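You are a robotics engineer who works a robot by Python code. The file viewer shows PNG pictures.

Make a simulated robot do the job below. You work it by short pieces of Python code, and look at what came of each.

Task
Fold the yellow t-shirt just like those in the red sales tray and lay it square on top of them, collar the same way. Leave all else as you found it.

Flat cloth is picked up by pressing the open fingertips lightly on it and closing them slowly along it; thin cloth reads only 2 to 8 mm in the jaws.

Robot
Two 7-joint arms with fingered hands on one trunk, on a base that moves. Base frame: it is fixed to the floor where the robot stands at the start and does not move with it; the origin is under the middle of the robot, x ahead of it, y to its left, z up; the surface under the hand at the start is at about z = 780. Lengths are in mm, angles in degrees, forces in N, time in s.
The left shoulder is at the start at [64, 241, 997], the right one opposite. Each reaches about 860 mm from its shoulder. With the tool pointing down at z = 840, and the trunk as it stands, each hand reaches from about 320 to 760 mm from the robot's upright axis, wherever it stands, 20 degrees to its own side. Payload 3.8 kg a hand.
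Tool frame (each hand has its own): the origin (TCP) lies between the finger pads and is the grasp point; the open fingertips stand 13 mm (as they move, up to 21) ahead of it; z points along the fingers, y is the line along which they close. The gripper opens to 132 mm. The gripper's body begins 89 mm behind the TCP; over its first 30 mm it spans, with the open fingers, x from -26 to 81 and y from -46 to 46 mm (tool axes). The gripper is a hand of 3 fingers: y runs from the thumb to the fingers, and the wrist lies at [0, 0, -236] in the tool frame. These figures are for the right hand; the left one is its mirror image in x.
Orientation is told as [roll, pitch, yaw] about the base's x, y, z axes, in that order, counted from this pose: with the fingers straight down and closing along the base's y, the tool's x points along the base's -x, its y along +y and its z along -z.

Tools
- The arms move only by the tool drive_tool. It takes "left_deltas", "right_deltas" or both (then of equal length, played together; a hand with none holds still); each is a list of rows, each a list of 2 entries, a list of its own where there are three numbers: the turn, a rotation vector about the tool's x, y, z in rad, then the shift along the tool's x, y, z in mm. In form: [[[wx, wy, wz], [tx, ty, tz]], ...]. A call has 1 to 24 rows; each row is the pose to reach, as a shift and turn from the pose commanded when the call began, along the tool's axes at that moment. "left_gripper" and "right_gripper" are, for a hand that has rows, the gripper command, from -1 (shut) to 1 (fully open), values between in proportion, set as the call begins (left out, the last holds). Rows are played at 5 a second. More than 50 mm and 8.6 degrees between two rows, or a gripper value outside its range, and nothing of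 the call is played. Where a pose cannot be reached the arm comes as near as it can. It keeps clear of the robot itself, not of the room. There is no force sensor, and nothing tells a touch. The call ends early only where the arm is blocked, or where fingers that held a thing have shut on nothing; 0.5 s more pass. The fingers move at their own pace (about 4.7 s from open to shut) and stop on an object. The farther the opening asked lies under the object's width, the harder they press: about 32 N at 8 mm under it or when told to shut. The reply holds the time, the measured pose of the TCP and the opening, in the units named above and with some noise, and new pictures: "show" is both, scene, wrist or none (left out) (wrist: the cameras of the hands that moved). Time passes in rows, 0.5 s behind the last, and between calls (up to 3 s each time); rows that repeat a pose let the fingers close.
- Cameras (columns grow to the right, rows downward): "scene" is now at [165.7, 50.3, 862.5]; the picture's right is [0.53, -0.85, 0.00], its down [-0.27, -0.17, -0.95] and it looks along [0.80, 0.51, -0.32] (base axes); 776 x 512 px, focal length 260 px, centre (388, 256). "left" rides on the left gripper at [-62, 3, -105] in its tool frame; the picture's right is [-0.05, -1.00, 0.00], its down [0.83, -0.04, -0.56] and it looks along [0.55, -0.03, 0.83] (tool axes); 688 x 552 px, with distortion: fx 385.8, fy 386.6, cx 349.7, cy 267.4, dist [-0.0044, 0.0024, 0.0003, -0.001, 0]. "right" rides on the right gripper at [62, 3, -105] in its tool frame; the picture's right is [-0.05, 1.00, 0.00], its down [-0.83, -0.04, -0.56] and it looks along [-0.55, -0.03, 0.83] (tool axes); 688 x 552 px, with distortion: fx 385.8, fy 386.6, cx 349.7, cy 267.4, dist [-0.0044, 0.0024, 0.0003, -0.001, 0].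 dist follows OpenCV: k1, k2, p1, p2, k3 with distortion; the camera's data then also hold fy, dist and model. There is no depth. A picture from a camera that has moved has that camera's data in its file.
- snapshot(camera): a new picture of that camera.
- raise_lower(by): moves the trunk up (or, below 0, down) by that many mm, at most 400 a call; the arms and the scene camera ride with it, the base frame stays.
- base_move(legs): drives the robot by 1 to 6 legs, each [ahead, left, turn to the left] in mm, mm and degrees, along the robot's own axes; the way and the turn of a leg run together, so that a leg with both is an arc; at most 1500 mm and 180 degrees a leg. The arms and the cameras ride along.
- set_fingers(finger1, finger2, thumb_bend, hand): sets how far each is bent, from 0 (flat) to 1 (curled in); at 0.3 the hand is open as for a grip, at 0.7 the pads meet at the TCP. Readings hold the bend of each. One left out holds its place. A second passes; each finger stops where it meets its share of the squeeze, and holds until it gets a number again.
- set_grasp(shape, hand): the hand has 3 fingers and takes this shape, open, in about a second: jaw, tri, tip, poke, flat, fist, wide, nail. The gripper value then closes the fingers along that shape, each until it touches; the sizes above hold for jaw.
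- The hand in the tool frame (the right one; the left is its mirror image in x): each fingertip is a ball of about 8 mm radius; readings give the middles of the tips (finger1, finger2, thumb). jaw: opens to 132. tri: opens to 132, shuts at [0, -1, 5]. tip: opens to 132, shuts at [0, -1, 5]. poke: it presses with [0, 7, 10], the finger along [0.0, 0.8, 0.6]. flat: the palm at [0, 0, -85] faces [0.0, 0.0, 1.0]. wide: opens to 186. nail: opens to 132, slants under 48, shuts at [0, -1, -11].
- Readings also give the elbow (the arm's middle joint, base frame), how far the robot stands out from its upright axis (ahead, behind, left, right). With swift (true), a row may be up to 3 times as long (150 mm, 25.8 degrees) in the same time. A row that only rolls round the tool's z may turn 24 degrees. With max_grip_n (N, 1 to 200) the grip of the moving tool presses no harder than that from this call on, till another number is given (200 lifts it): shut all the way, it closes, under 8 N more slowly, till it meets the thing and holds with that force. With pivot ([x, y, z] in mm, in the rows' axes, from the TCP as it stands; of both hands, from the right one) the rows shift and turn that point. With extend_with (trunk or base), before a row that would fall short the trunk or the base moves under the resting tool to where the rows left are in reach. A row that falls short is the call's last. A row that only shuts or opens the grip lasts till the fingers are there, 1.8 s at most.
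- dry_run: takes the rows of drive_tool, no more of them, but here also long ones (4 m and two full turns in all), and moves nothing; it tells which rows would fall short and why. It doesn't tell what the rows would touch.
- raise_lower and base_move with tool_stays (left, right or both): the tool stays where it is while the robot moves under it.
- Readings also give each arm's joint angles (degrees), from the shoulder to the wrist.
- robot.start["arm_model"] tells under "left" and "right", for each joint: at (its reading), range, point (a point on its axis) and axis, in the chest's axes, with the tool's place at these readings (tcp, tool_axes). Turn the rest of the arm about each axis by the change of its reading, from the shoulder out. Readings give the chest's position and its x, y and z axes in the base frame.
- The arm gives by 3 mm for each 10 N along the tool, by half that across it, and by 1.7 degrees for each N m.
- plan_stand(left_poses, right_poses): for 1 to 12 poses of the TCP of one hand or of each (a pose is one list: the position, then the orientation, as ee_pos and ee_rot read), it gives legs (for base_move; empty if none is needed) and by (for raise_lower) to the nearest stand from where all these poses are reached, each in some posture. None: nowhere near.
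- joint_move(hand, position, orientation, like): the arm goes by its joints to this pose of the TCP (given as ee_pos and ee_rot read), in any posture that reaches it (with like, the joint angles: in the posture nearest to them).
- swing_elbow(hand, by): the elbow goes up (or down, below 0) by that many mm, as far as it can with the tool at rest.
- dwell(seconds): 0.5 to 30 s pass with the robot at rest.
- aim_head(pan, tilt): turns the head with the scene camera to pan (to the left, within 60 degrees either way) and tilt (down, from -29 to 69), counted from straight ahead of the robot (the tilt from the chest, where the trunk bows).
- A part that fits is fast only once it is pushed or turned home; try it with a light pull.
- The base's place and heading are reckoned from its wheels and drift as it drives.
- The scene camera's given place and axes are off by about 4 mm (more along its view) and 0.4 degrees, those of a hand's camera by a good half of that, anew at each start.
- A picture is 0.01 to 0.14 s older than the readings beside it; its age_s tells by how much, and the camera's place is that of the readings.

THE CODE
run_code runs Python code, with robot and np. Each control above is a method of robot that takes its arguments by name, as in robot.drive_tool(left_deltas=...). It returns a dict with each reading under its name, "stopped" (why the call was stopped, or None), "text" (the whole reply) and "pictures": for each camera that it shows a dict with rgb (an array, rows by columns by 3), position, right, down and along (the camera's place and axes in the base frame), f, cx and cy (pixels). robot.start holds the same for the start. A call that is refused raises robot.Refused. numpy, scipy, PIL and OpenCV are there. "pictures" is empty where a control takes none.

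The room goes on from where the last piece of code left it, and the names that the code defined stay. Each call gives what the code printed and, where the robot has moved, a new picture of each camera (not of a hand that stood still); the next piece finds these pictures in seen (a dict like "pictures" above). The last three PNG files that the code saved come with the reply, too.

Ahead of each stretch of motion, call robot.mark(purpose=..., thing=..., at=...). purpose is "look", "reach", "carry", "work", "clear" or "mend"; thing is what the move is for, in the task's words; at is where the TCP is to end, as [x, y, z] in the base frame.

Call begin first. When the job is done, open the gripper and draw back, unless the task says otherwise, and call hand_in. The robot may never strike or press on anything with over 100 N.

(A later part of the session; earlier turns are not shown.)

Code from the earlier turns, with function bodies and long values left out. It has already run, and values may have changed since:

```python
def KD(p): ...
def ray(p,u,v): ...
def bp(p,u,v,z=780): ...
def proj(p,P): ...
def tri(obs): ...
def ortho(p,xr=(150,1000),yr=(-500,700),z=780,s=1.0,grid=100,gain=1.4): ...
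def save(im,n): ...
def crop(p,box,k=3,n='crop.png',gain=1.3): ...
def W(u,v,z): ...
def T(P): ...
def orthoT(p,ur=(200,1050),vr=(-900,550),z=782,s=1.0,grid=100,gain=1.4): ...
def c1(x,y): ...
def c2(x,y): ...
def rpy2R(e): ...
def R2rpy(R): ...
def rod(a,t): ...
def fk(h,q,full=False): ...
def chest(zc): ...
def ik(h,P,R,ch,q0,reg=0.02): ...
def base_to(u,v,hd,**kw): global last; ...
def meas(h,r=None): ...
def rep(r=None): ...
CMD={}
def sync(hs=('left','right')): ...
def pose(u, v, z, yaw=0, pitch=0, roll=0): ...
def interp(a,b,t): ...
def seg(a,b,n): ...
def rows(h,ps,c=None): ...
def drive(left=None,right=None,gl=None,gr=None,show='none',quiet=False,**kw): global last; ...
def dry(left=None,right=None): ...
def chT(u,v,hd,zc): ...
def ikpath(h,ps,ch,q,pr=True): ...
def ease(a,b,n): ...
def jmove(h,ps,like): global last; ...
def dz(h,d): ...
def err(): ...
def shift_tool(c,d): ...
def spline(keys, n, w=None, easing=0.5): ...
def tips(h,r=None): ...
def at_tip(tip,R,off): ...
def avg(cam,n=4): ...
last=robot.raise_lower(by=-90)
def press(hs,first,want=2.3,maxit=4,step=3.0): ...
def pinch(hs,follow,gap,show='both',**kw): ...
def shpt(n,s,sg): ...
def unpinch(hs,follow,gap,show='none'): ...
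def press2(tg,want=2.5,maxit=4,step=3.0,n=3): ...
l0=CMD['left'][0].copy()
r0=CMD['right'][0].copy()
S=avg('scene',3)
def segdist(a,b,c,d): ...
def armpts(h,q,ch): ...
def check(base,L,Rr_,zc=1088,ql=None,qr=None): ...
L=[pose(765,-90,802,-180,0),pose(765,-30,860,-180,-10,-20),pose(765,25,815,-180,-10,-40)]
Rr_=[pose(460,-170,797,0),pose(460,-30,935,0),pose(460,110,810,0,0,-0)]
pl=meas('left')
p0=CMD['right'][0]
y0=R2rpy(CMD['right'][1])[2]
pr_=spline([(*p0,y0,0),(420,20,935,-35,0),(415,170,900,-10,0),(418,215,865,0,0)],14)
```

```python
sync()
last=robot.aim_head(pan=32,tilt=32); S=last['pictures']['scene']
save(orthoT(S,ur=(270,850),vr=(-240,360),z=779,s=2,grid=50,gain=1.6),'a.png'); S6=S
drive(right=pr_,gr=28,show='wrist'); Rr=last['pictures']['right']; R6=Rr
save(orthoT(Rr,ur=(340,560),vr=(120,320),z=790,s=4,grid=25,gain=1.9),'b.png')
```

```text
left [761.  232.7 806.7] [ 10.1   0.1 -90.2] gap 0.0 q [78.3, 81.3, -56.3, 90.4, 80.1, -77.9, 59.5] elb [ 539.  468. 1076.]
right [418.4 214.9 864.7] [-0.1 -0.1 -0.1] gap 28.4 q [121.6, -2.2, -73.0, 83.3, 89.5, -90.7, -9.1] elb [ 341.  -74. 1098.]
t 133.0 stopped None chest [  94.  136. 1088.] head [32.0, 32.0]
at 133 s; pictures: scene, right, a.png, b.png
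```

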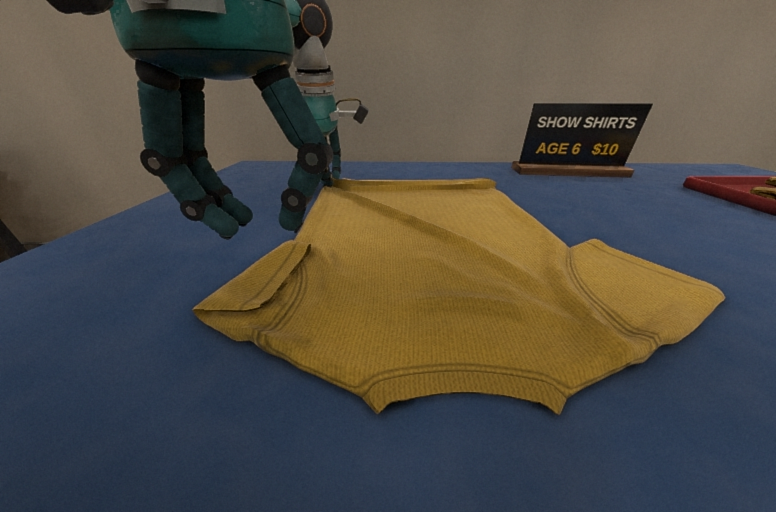

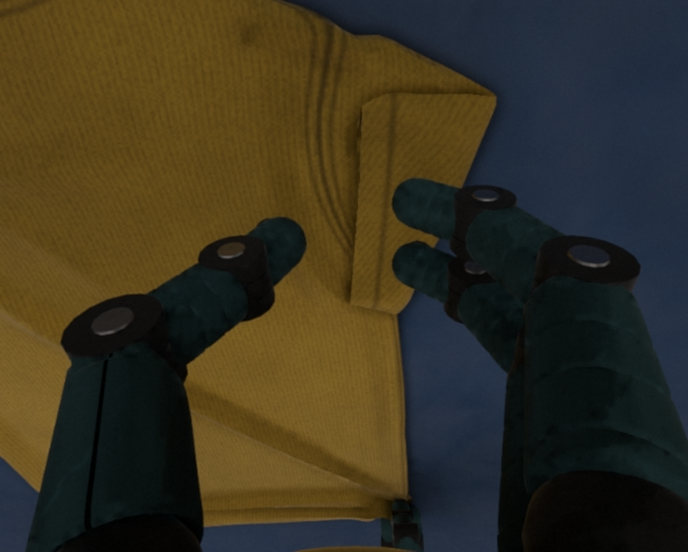

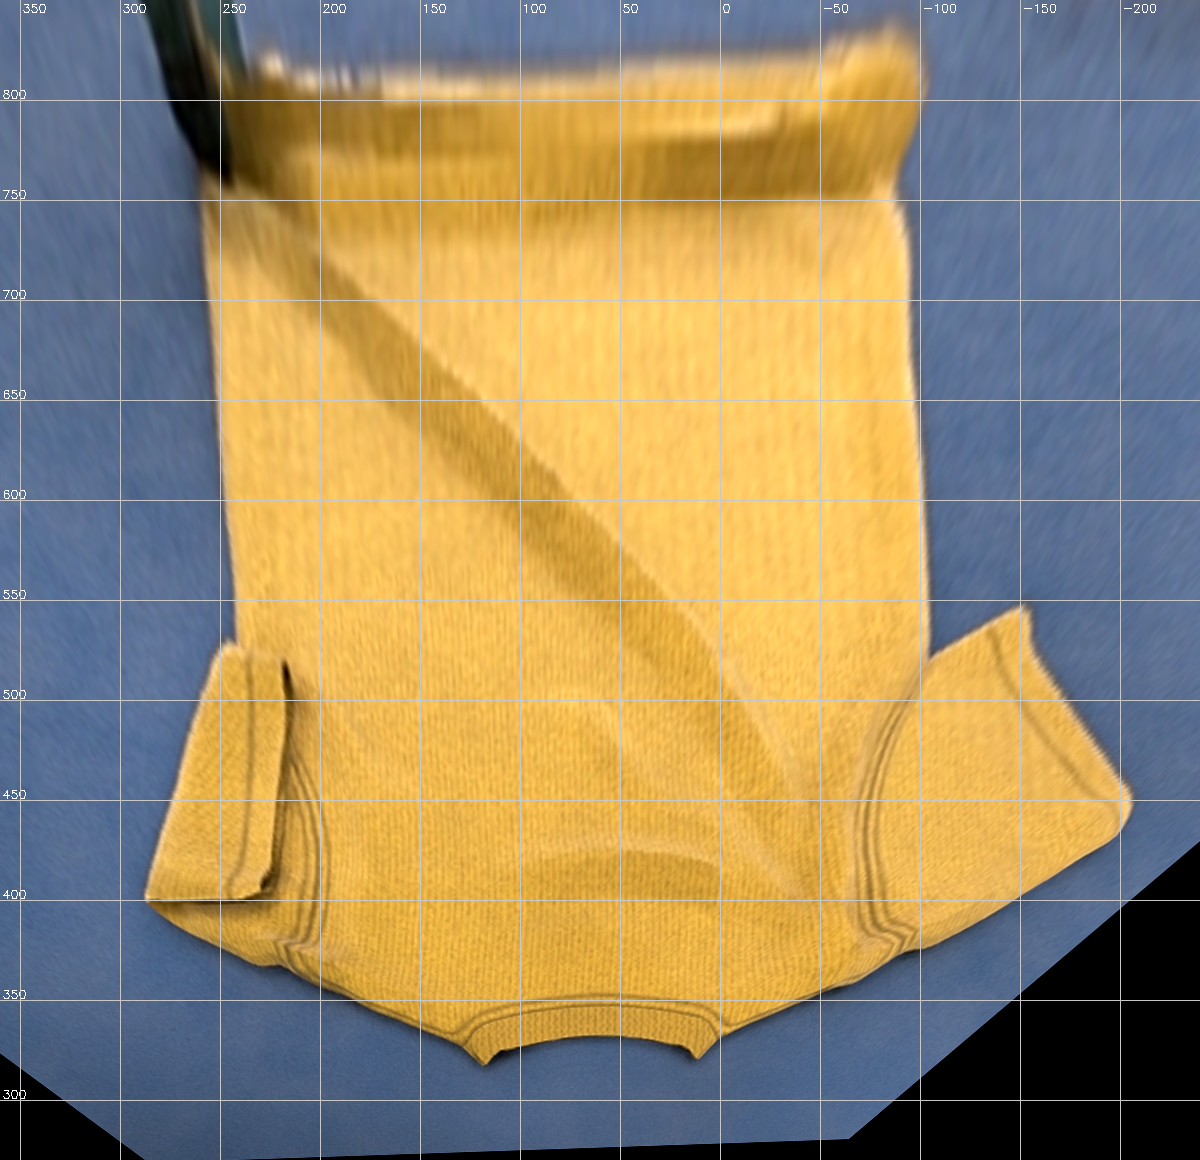

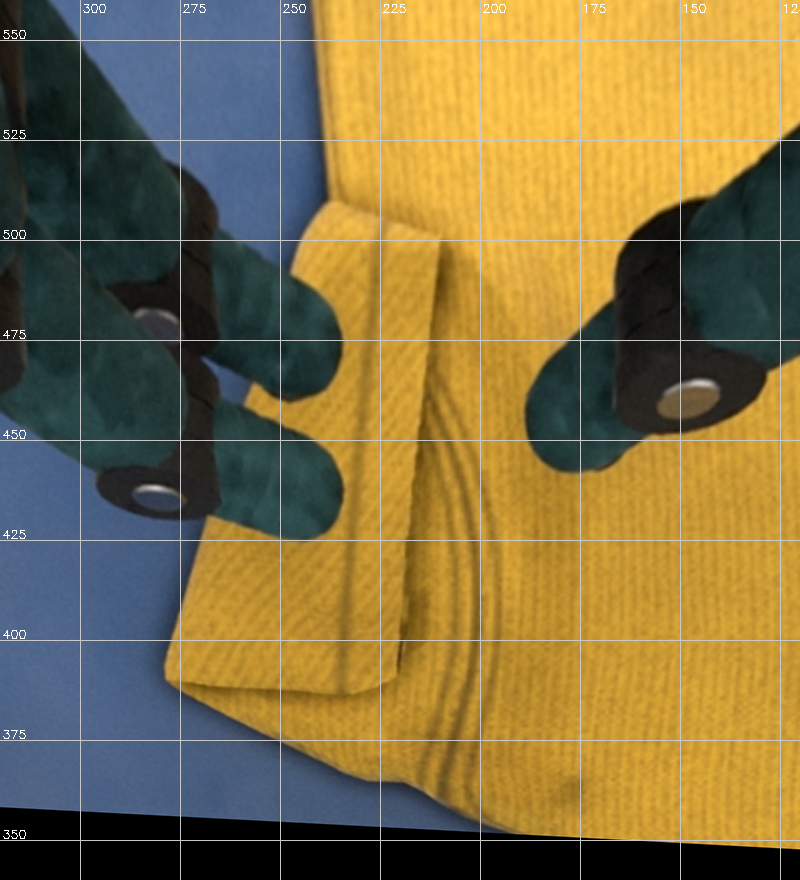

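```python
drive(right=ease(CMD['right'],pose(417,228,811,-4),5),quiet=True,show='wrist'); R7=last['pictures']['right']; err()
press2({'right':pose(417,228,800,-4)},want=1.2,step=2.0,n=2)
```

```text
left z 807.1 dev [0.1 0.5 0. ] rot [0. 0. 0.] gap 0.0 [[-11.8, 4.1, 5.5], [11.8, 1.9, 5.4], [-0.3, -9.1, 4.5]]
  right z 811.1 dev [-0.6 -0.1  0.1] rot [-0.1  0.  -0. ] gap 28.4 [[12.6, 23.2, 5.4], [-11.7, 21.7, 4.7], [-0.5, -23.4, 4.3]]
{'right': (800.1, 0.0)}
{'right': (798.4, 0.3)}
at 136 s; pictures: scene, right
```

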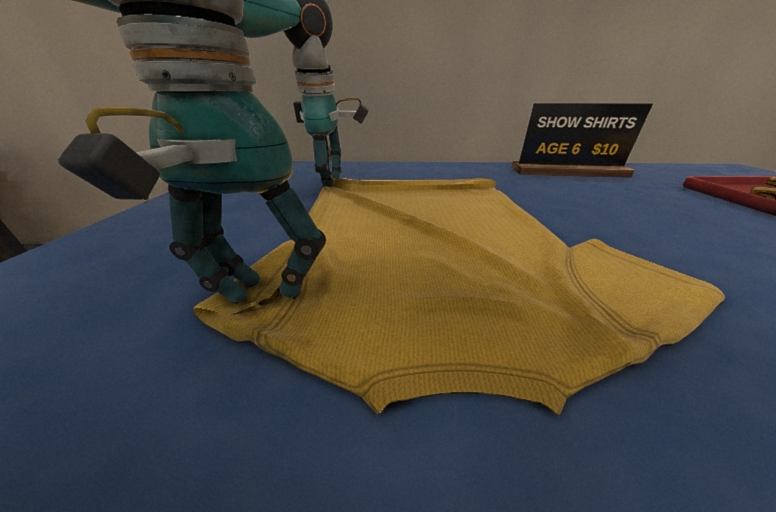

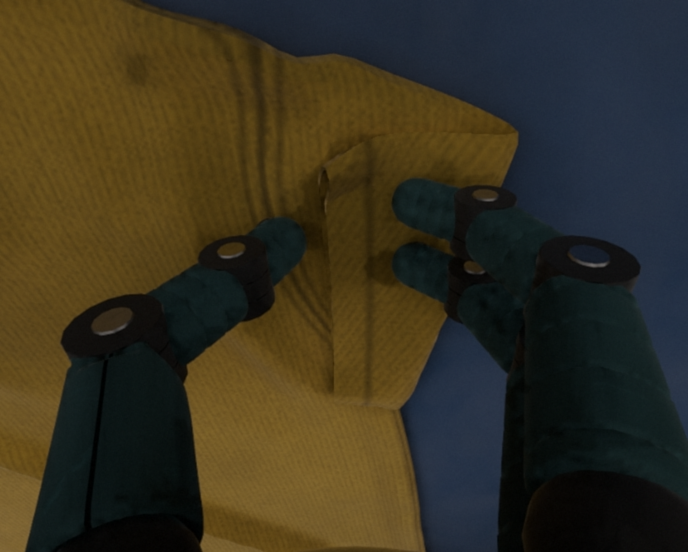

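```python
pinch(('right',),13,28,show='wrist'); Ra=last['pictures']['right']
robot.mark(purpose="work",thing="fold the left side of the yellow t-shirt in",at=W(450,10,808).tolist())
r0=CMD['right'][0].copy()
drive(right=ease(CMD['right'],pose(r0[0]+6,r0[1]+8,850,-4),6),quiet=True); err()
crop(Ra,(200,100,550,420),3,'a.png',2)
```

```text
left z 807.0 dev [ 0.   0.5 -0.1] rot [0. 0. 0.] gap 0.0 [[-11.8, 4.1, 5.5], [11.8, 1.9, 5.4], [-0.3, -9.1, 4.5]]
  right z 798.8 dev [-0.5 -0.2  0.8] rot [-0.1  0.  -0. ] gap 0.0 [[11.9, 5.1, 6.3], [-12.2, 2.8, 4.9], [0.1, -5.9, 5.5]]
  left z 807.1 dev [-0.   0.4  0. ] rot [0. 0. 0.] gap 0.0 [[-11.8, 4.1, 5.5], [11.8, 1.9, 5.4], [-0.3, -9.1, 4.5]]
  right z 849.8 dev [ 0.4  0.1 -0.2] rot [-0.2  0.  -0. ] gap 0.0 [[12.1, 4.0, 6.0], [-12.2, 2.8, 4.9], [0.0, -4.3, 3.6]]
at 139 s; pictures: scene, right, a.png
```

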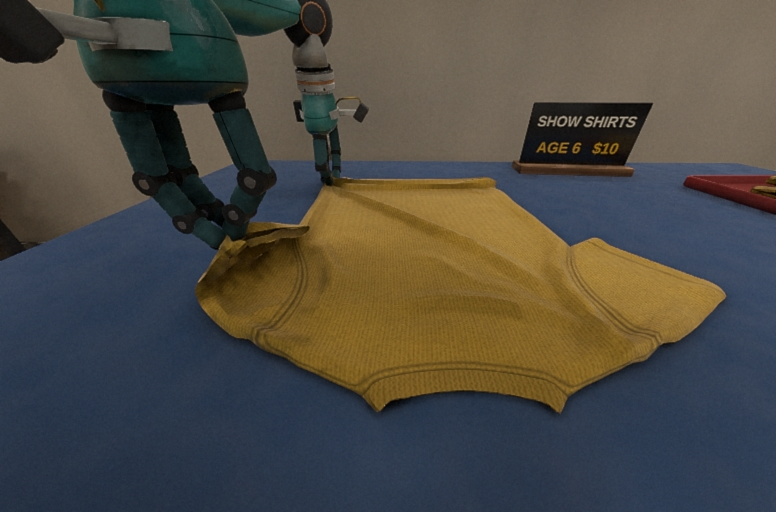

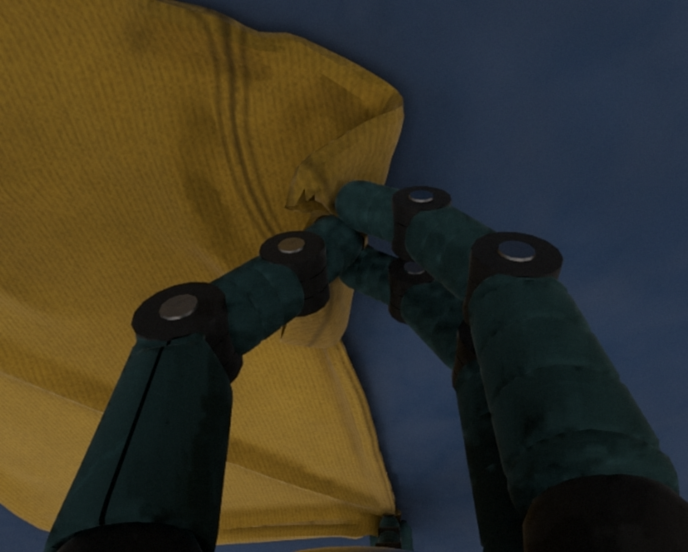

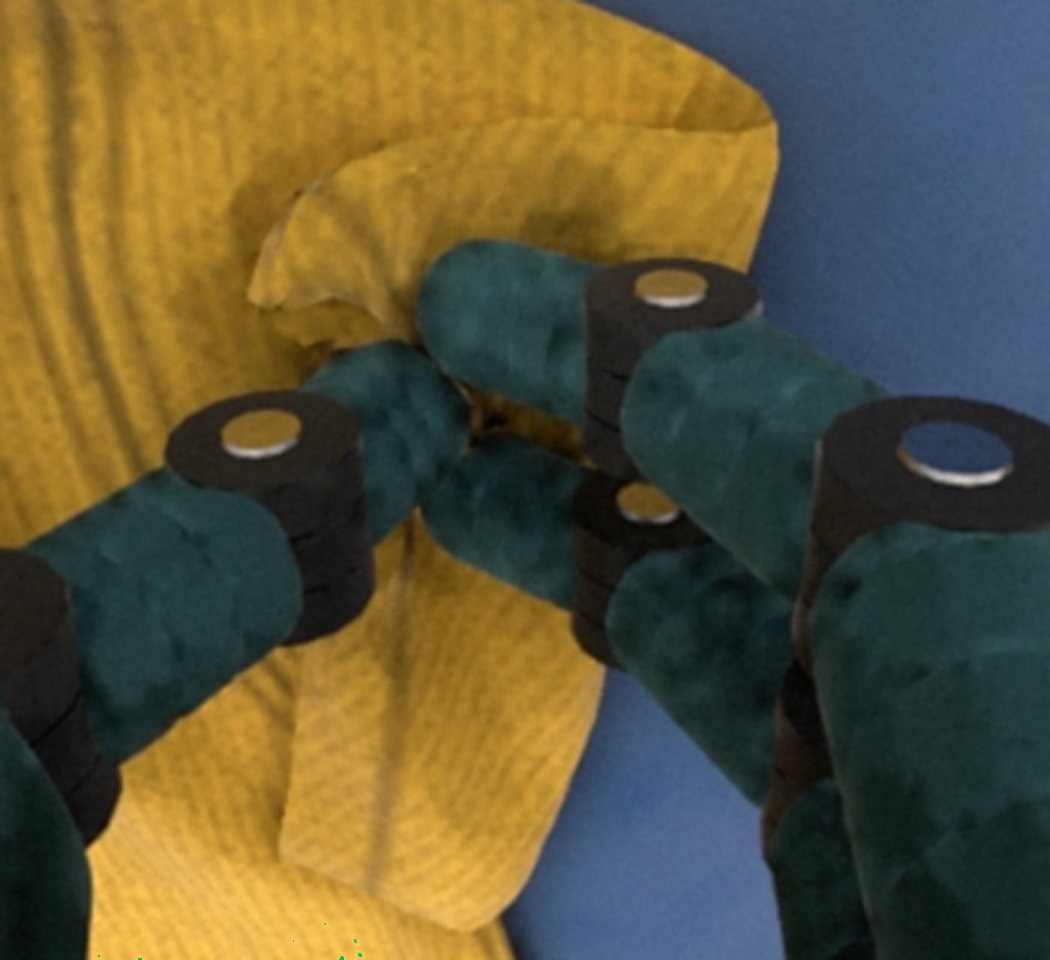

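```python
l0=CMD['left'][0].copy(); r0=CMD['right'][0].copy()
w=[0,1,2,3,3.8]
pl_=spline([(*l0,-90,-10,0),(761,214,840,-90,-11,8),(761,172,858,-90,-13,20),(761,142,845,-90,-15,33),(761,128,828,-90,-16,40)],18,w)
pr_=spline([(*r0,-4,0,0),(434,226,898,-2,0,0),(440,160,915,3,0,0),(443,88,890,10,0,0),(443,42,842,14,0,0)],18,w)
dry(pl_,pr_)
drive(left=pl_,right=pr_,show='scene'); S=last['pictures']['scene']
```

```text
every row is in reach
left fingertips at the last pose, as now bent (base frame): [[654.0, 417.0, 818.0], [644.0, 433.0, 832.0], [638.0, 422.0, 823.0]]
right fingertips at the last pose, as now bent (base frame): [[378.0, 211.0, 836.0], [397.0, 225.0, 837.0], [393.0, 211.0, 838.0]]
left [761.1 128.6 828. ] [ 15.8  39.9 -90.3] gap 0.0 q [104.4, 44.9, -84.0, 62.0, 63.9, -107.6, 62.4] elb [ 568.  245. 1068.]
right [442.9  41.9 841.7] [ 0.2 -0.1 13.8] gap 0.0 q [110.0, 23.4, -72.6, 99.6, 85.8, -91.8, -34.5] elb [ 310. -226. 1070.]
t 143.4 stopped None chest [  95.  136. 1088.] head [32.0, 32.0]
at 144 s; pictures: scene, right, left
```

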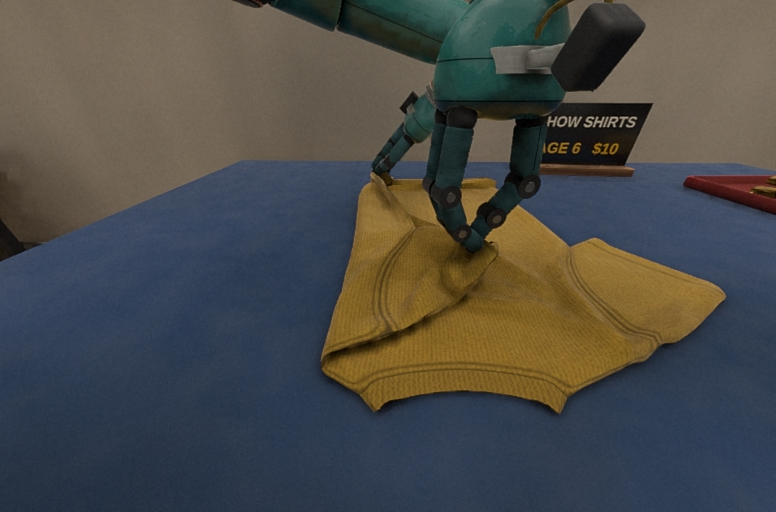

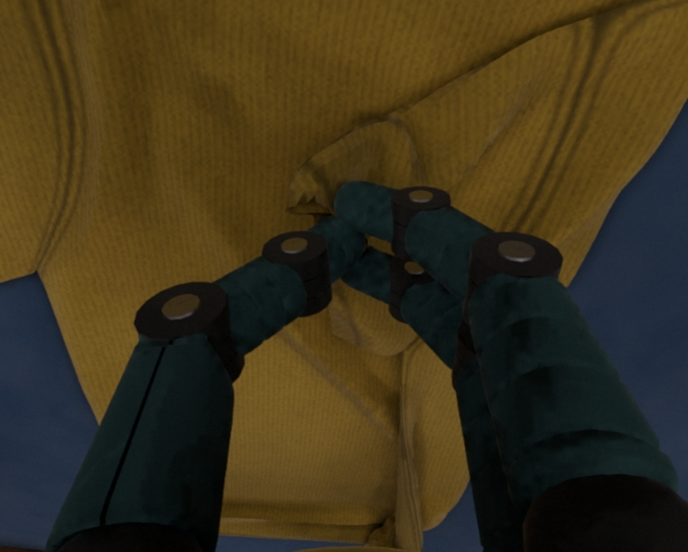

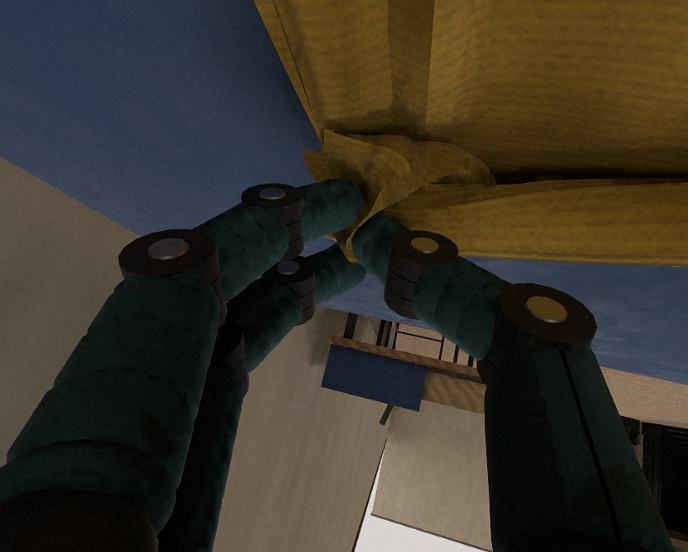

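```python
S=avg('scene',3); Rr=seen['right']
save(orthoT(S,ur=(270,850),vr=(-240,260),z=784,s=2,grid=50,gain=1.6),'a.png')
save(orthoT(Rr,ur=(320,820),vr=(-150,260),z=789,s=2,grid=50,gain=2.0),'b.png')
crop(S,(330,140,470,260),8,'c.png',1.7)
```

```text
at 144 s; pictures: a.png, b.png, c.png
```

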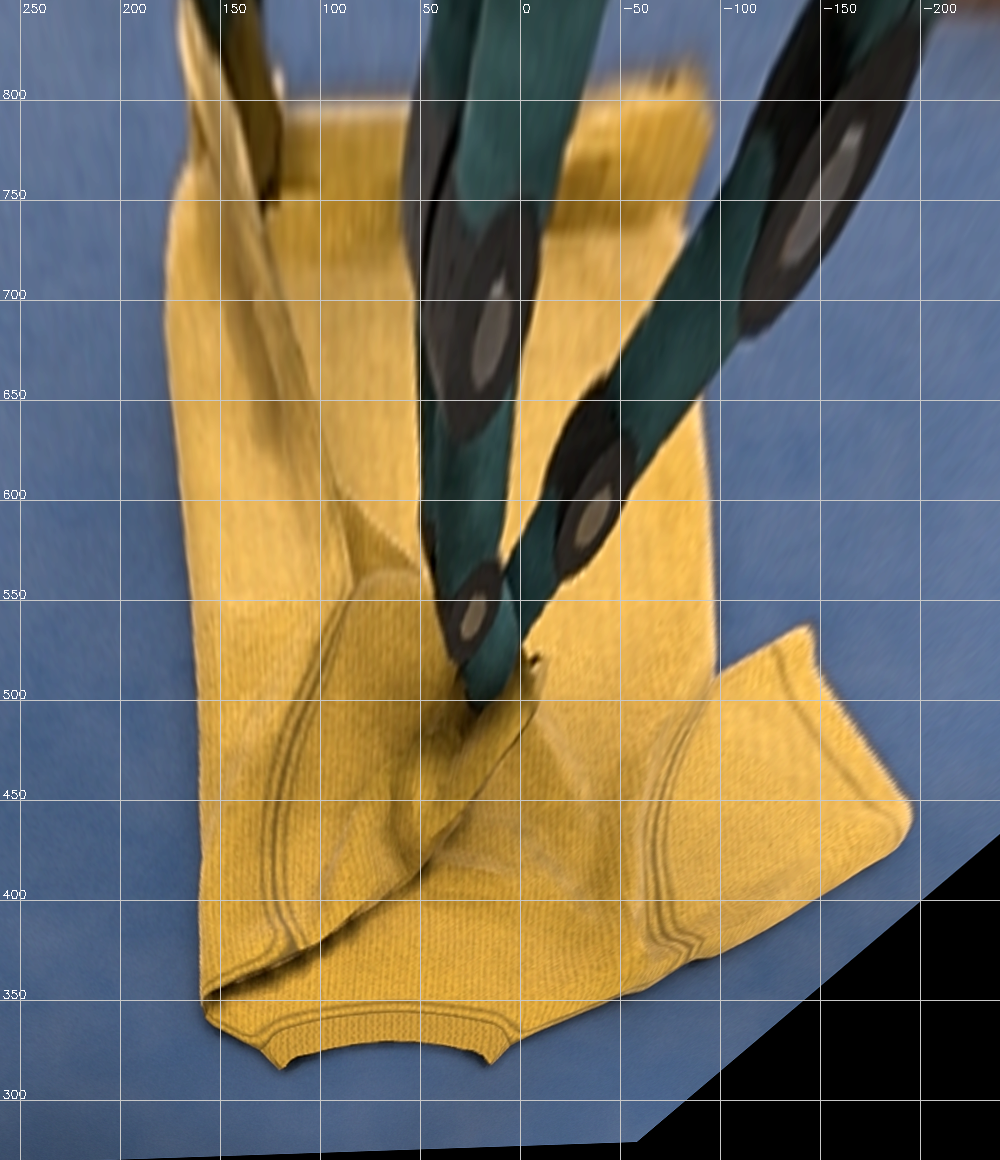

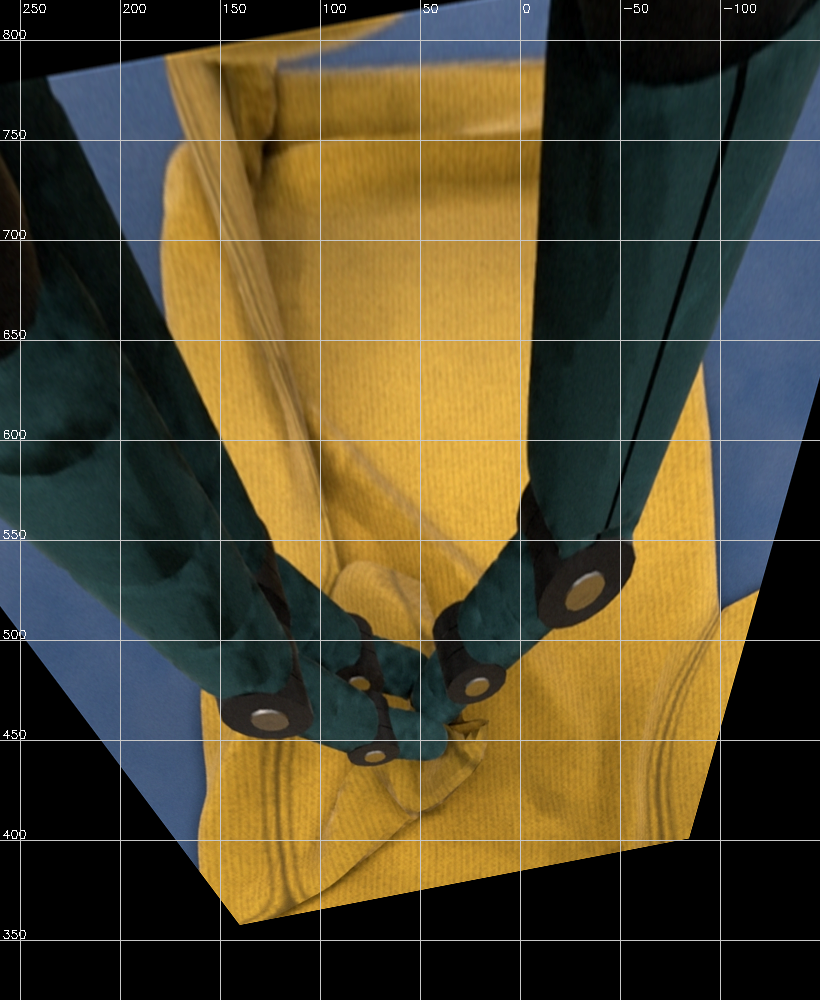

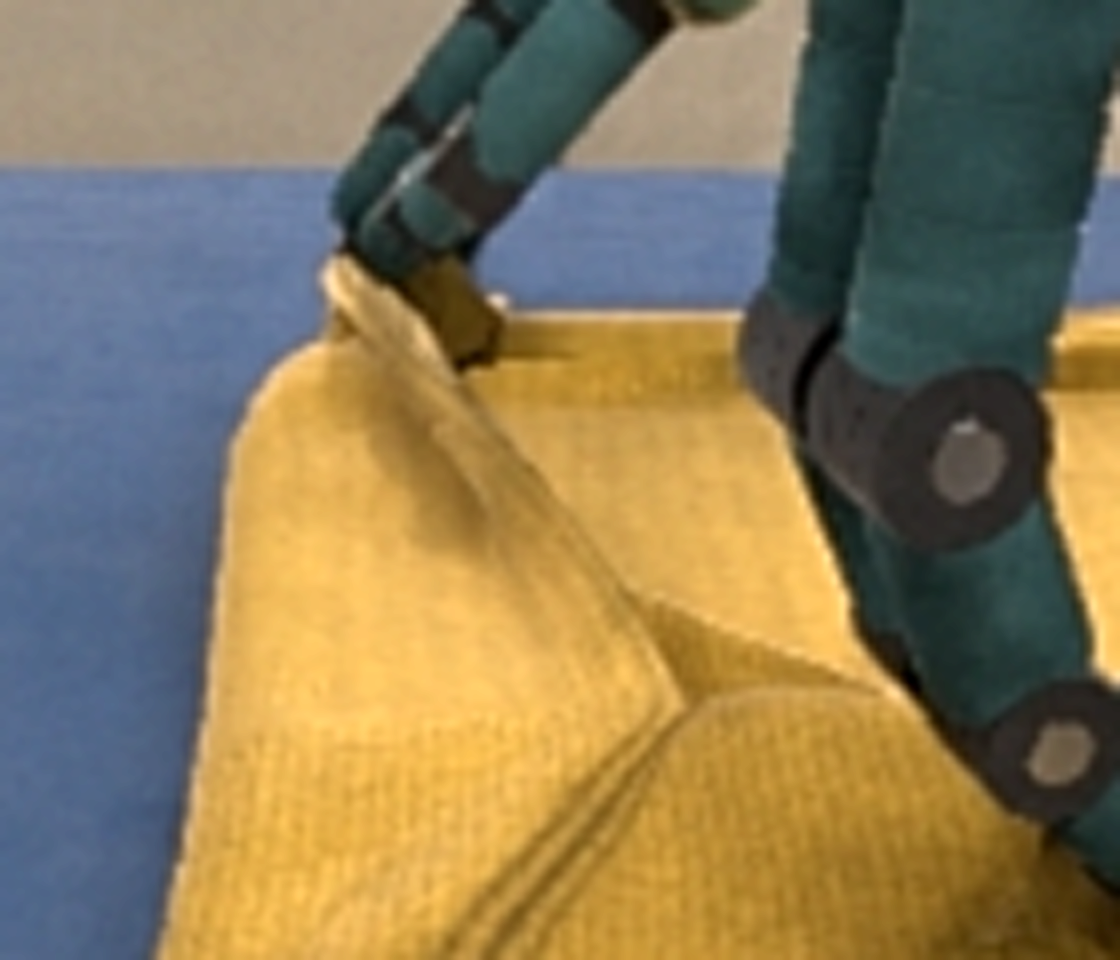

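```python
a=ease(CMD['left'],pose(763,104,820,-90,-17,48),6); b=ease(CMD['right'],pose(444,30,812,14),6)
dry(a,b); drive(left=a,right=b,quiet=True); err()
S=avg('scene',3)
save(orthoT(S,ur=(270,850),vr=(-240,260),z=784,s=2,grid=50,gain=1.6),'a.png')
crop(S,(330,140,470,260),8,'c.png',1.7)
```

```text
every row is in reach
left fingertips at the last pose, as now bent (base frame): [[665.0, 397.0, 809.0], [656.0, 411.0, 826.0], [649.0, 401.0, 816.0]]
right fingertips at the last pose, as now bent (base frame): [[383.0, 201.0, 806.0], [403.0, 214.0, 807.0], [398.0, 201.0, 808.0]]
  left z 819.9 dev [-0.4  0.7 -0.1] rot [-0.1 -0.3  0.2] gap 0.0 [[-11.8, 4.1, 5.5], [11.8, 1.9, 5.4], [-0.3, -9.1, 4.5]]
  right z 811.8 dev [ 0.6  0.1 -0.2] rot [ 0.1 -0.1 -0.2] gap 0.0 [[12.1, 4.0, 6.0], [-12.2, 2.8, 4.9], [0.9, -3.7, 4.2]]
at 145 s; pictures: scene, right, left, a.png, c.png
```

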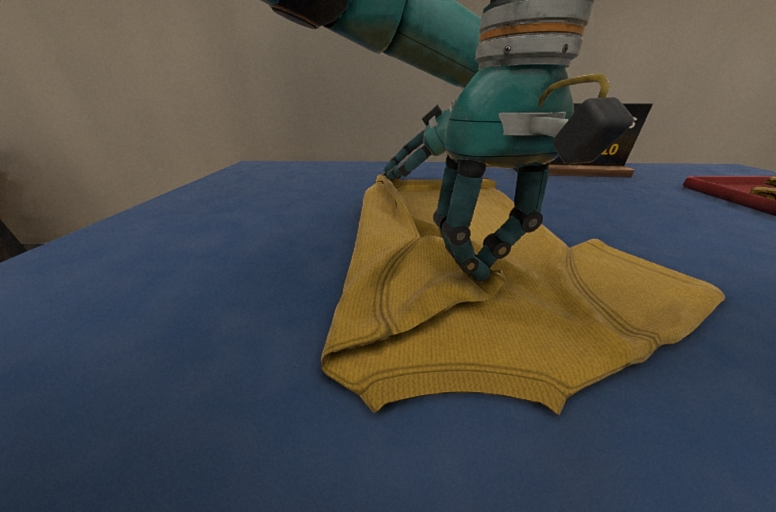

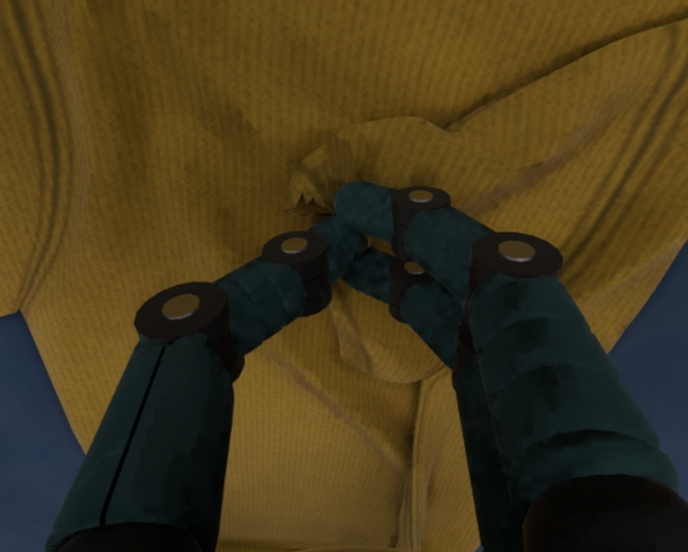

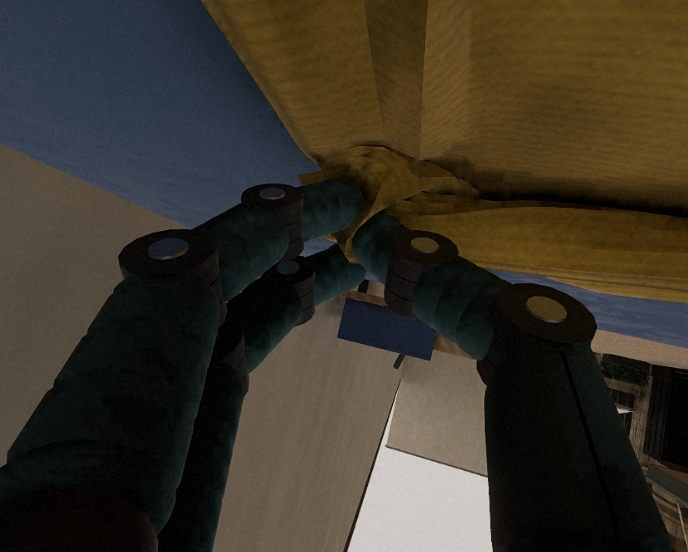

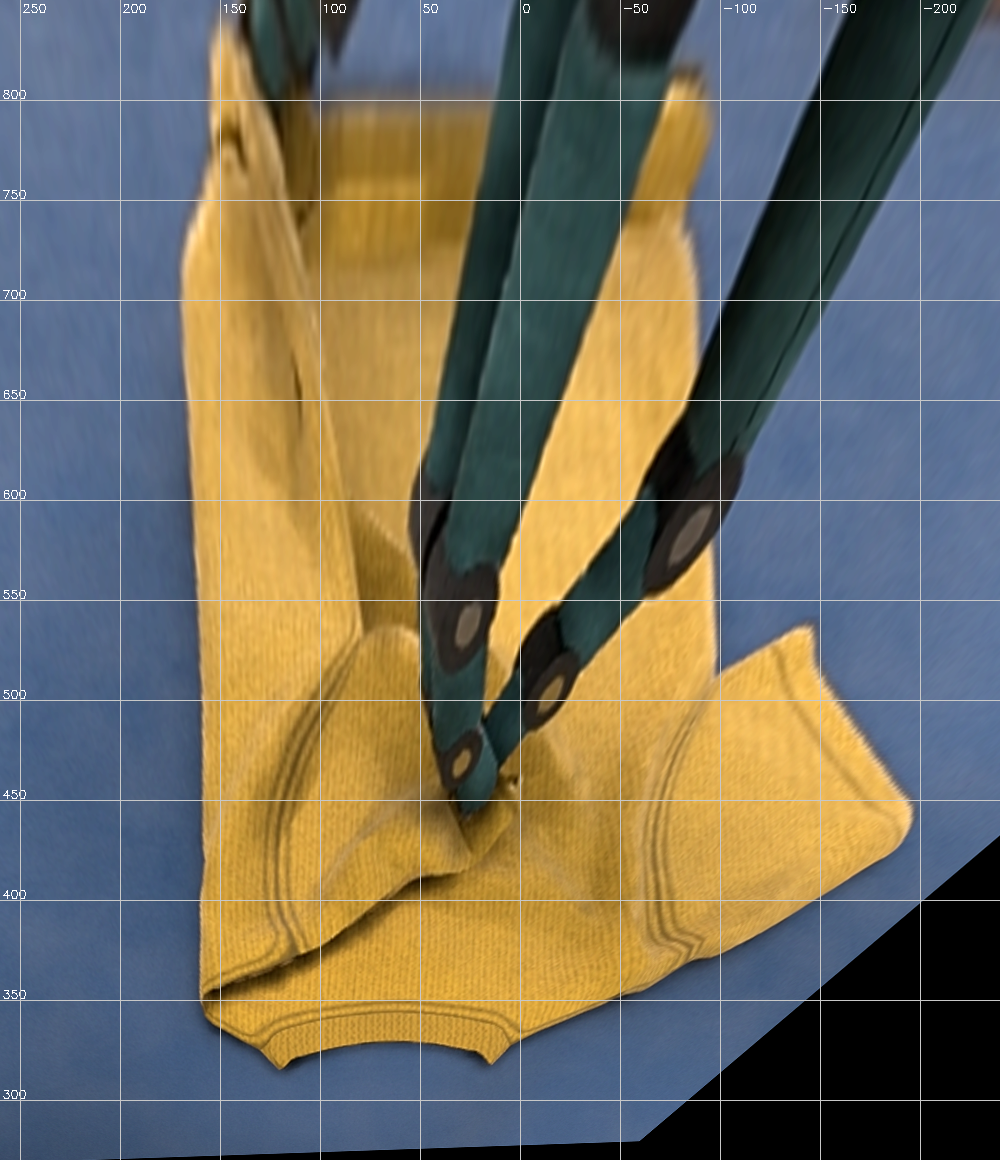

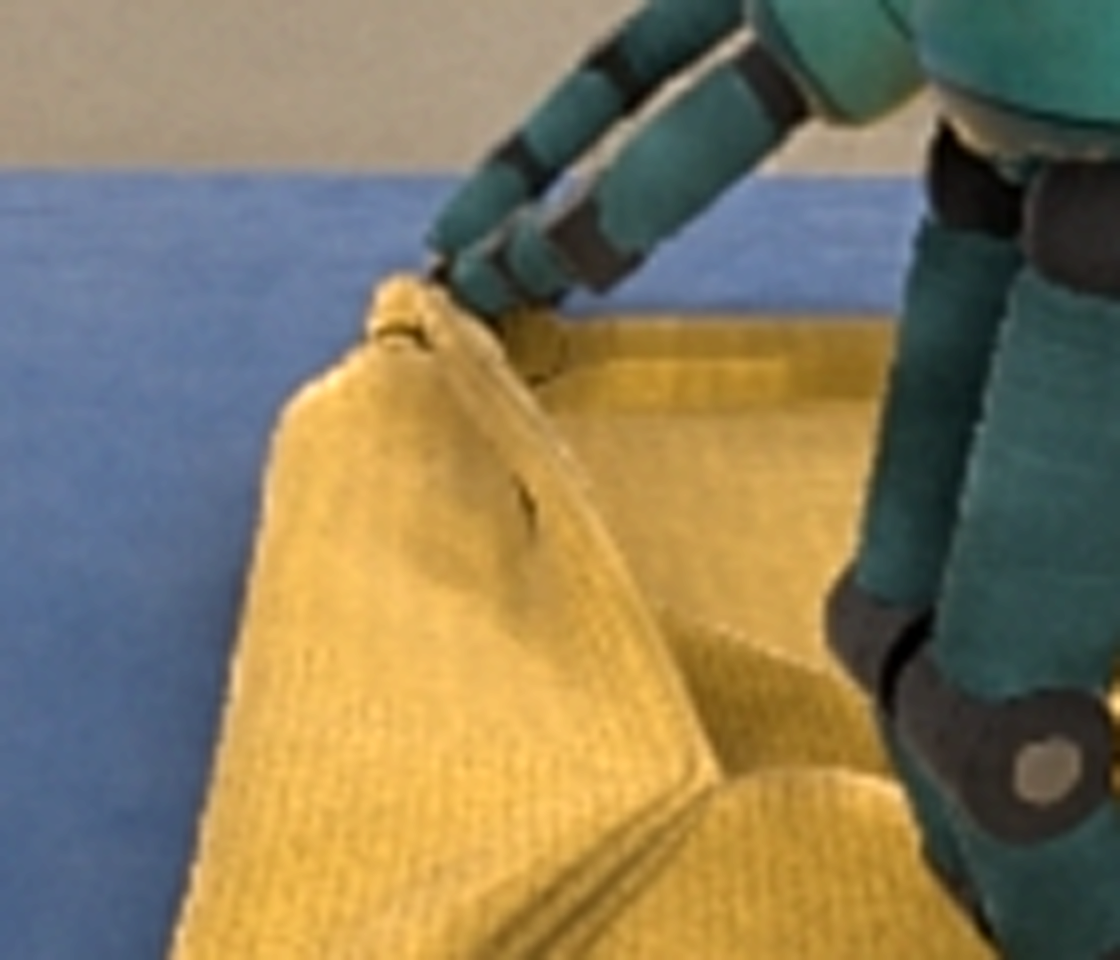

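```python
drive(left=seg(CMD['left'],pose(765,101,818,-90,-17,48),3),right=seg(CMD['right'],pose(446,17,808,18),3),quiet=True)
robot.mark(purpose="clear",thing="left flap of the yellow t-shirt",at=W(440,-60,900).tolist())
drive(left=seg(CMD['left'],pose(768,98,820,-90,-17,48),5),right=seg(CMD['right'],pose(446,8,810,18),5),gl=28,gr=28,quiet=True)
pl_=spline([(*CMD['left'][0],-90,-17,48),(764,68,842,-90,-16,44),(735,50,895,-90,-10,22),(700,50,930,-90,-5,0)],13)
pr_=spline([(*CMD['right'][0],18,0,0),(445,0,850,16,0,0),(435,-50,895,8,0,0),(420,-110,915,0,0,0)],13)
drive(left=pl_,right=pr_)
S=avg('scene',3)
save(orthoT(S,ur=(270,850),vr=(-240,260),z=782,s=2,grid=50,gain=1.6),'a.png')
```

```text
left [699.8  50.8 931.1] [  5.2   0.2 -90.1] gap 28.6 q [106.7, 61.2, -63.7, 82.0, 87.6, -97.7, 74.5] elb [ 575.  327. 1119.]
right [ 420.1 -110.3  914.8] [0.  0.  0.2] gap 29.2 q [110.0, 48.8, -65.3, 109.3, 95.3, -96.7, -34.9] elb [ 228. -336. 1113.]
t 150.7 stopped None chest [  95.  136. 1087.] head [32.0, 32.0]
at 151 s; pictures: scene, right, left, a.png
```

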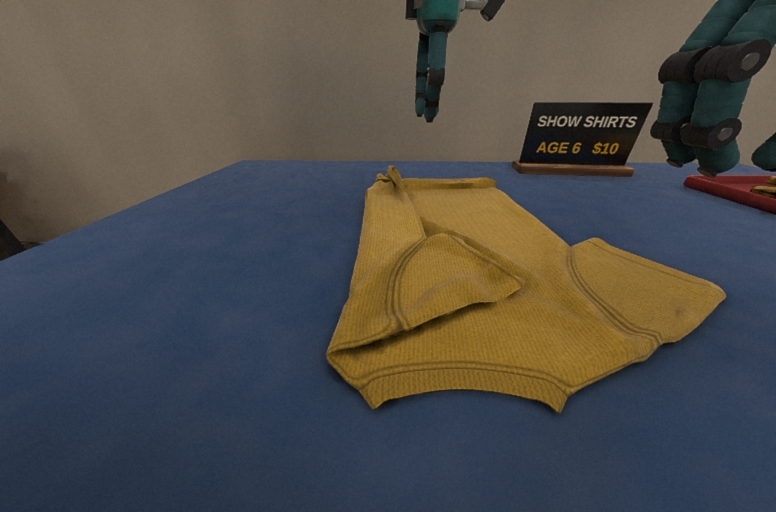

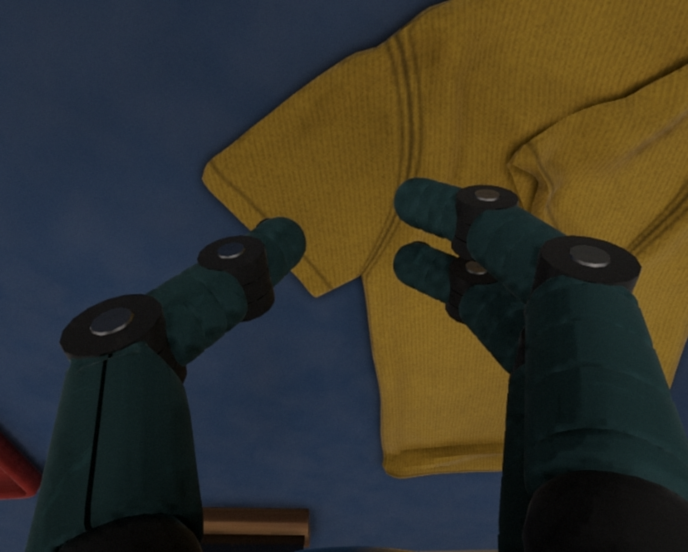

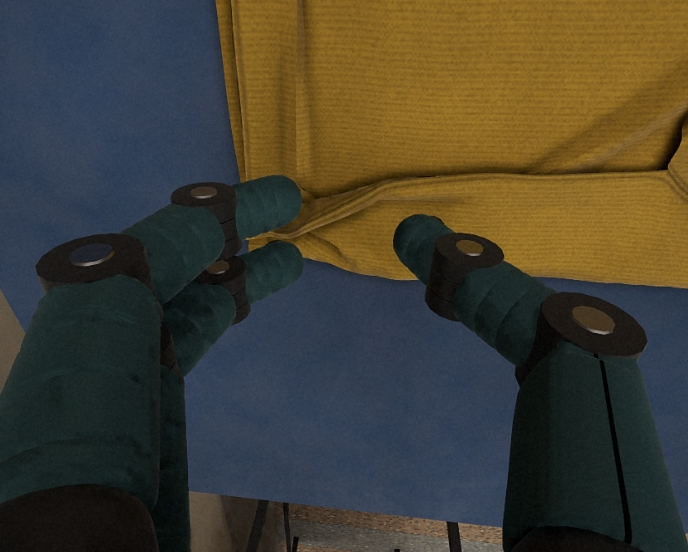

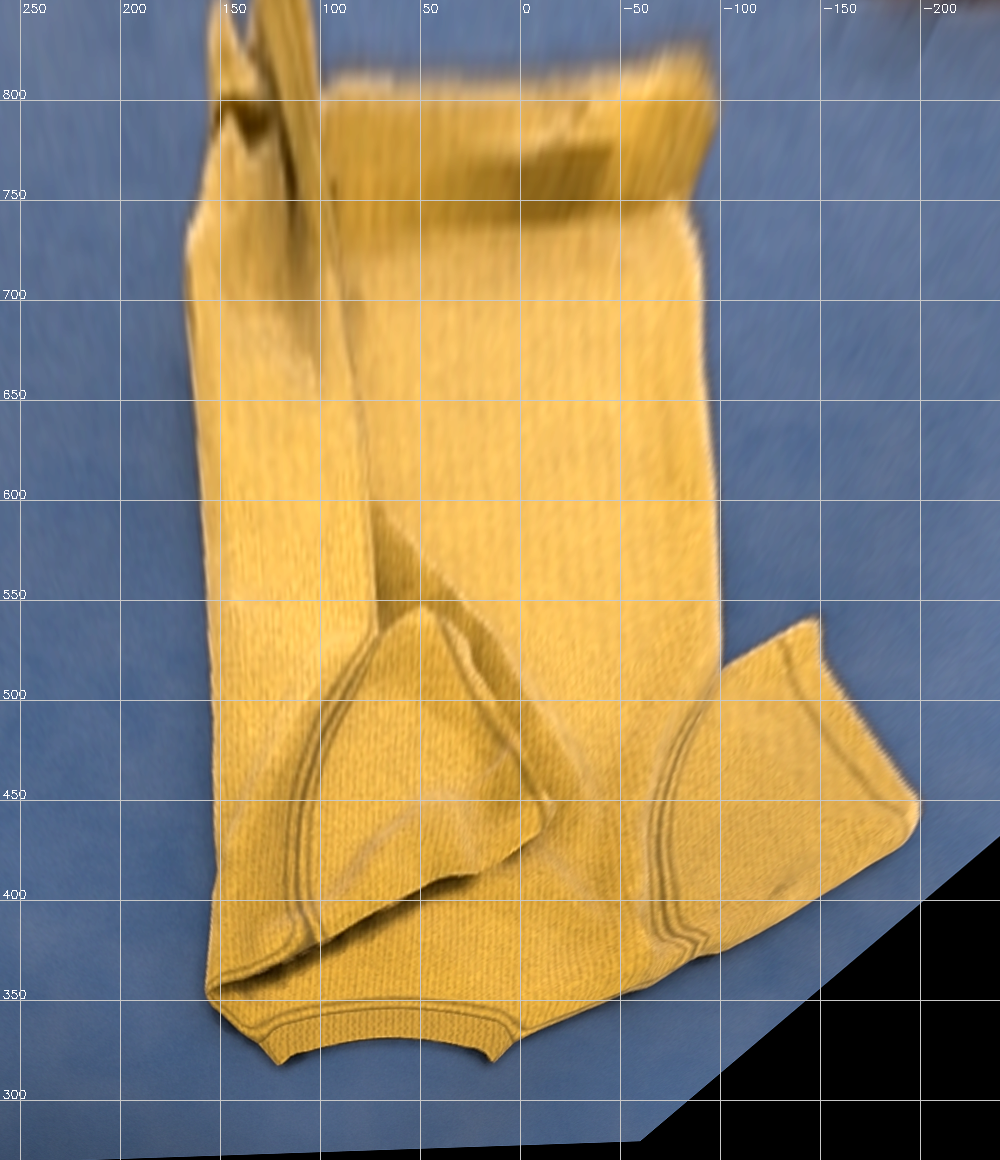

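```python
Ll=avg('left',3);Rr=avg('right',3)
crop(Ll,(200,120,450,320),5,'a.png',1.9); crop(S,(350,150,520,230),8,'b.png',1.7)
save(orthoT(Rr,ur=(330,850),vr=(-240,200),z=786,s=2,grid=50,gain=2.0),'c.png'); R8=Rr
print(T(bp(Ll,250,238,830)),T(bp(Ll,250,238,815)),T(bp(Ll,350,273,795)),T(bp(Ll,680,287,795)),T(bp(Ll,670,170,798)))
```

```text
[769.47 109.12 830.  ] [775.   118.08 815.  ] [707.45 152.84 795.  ] [472.39 138.45 795.  ] [521.88  55.98 798.  ]
at 151 s; pictures: a.png, b.png, c.png
```

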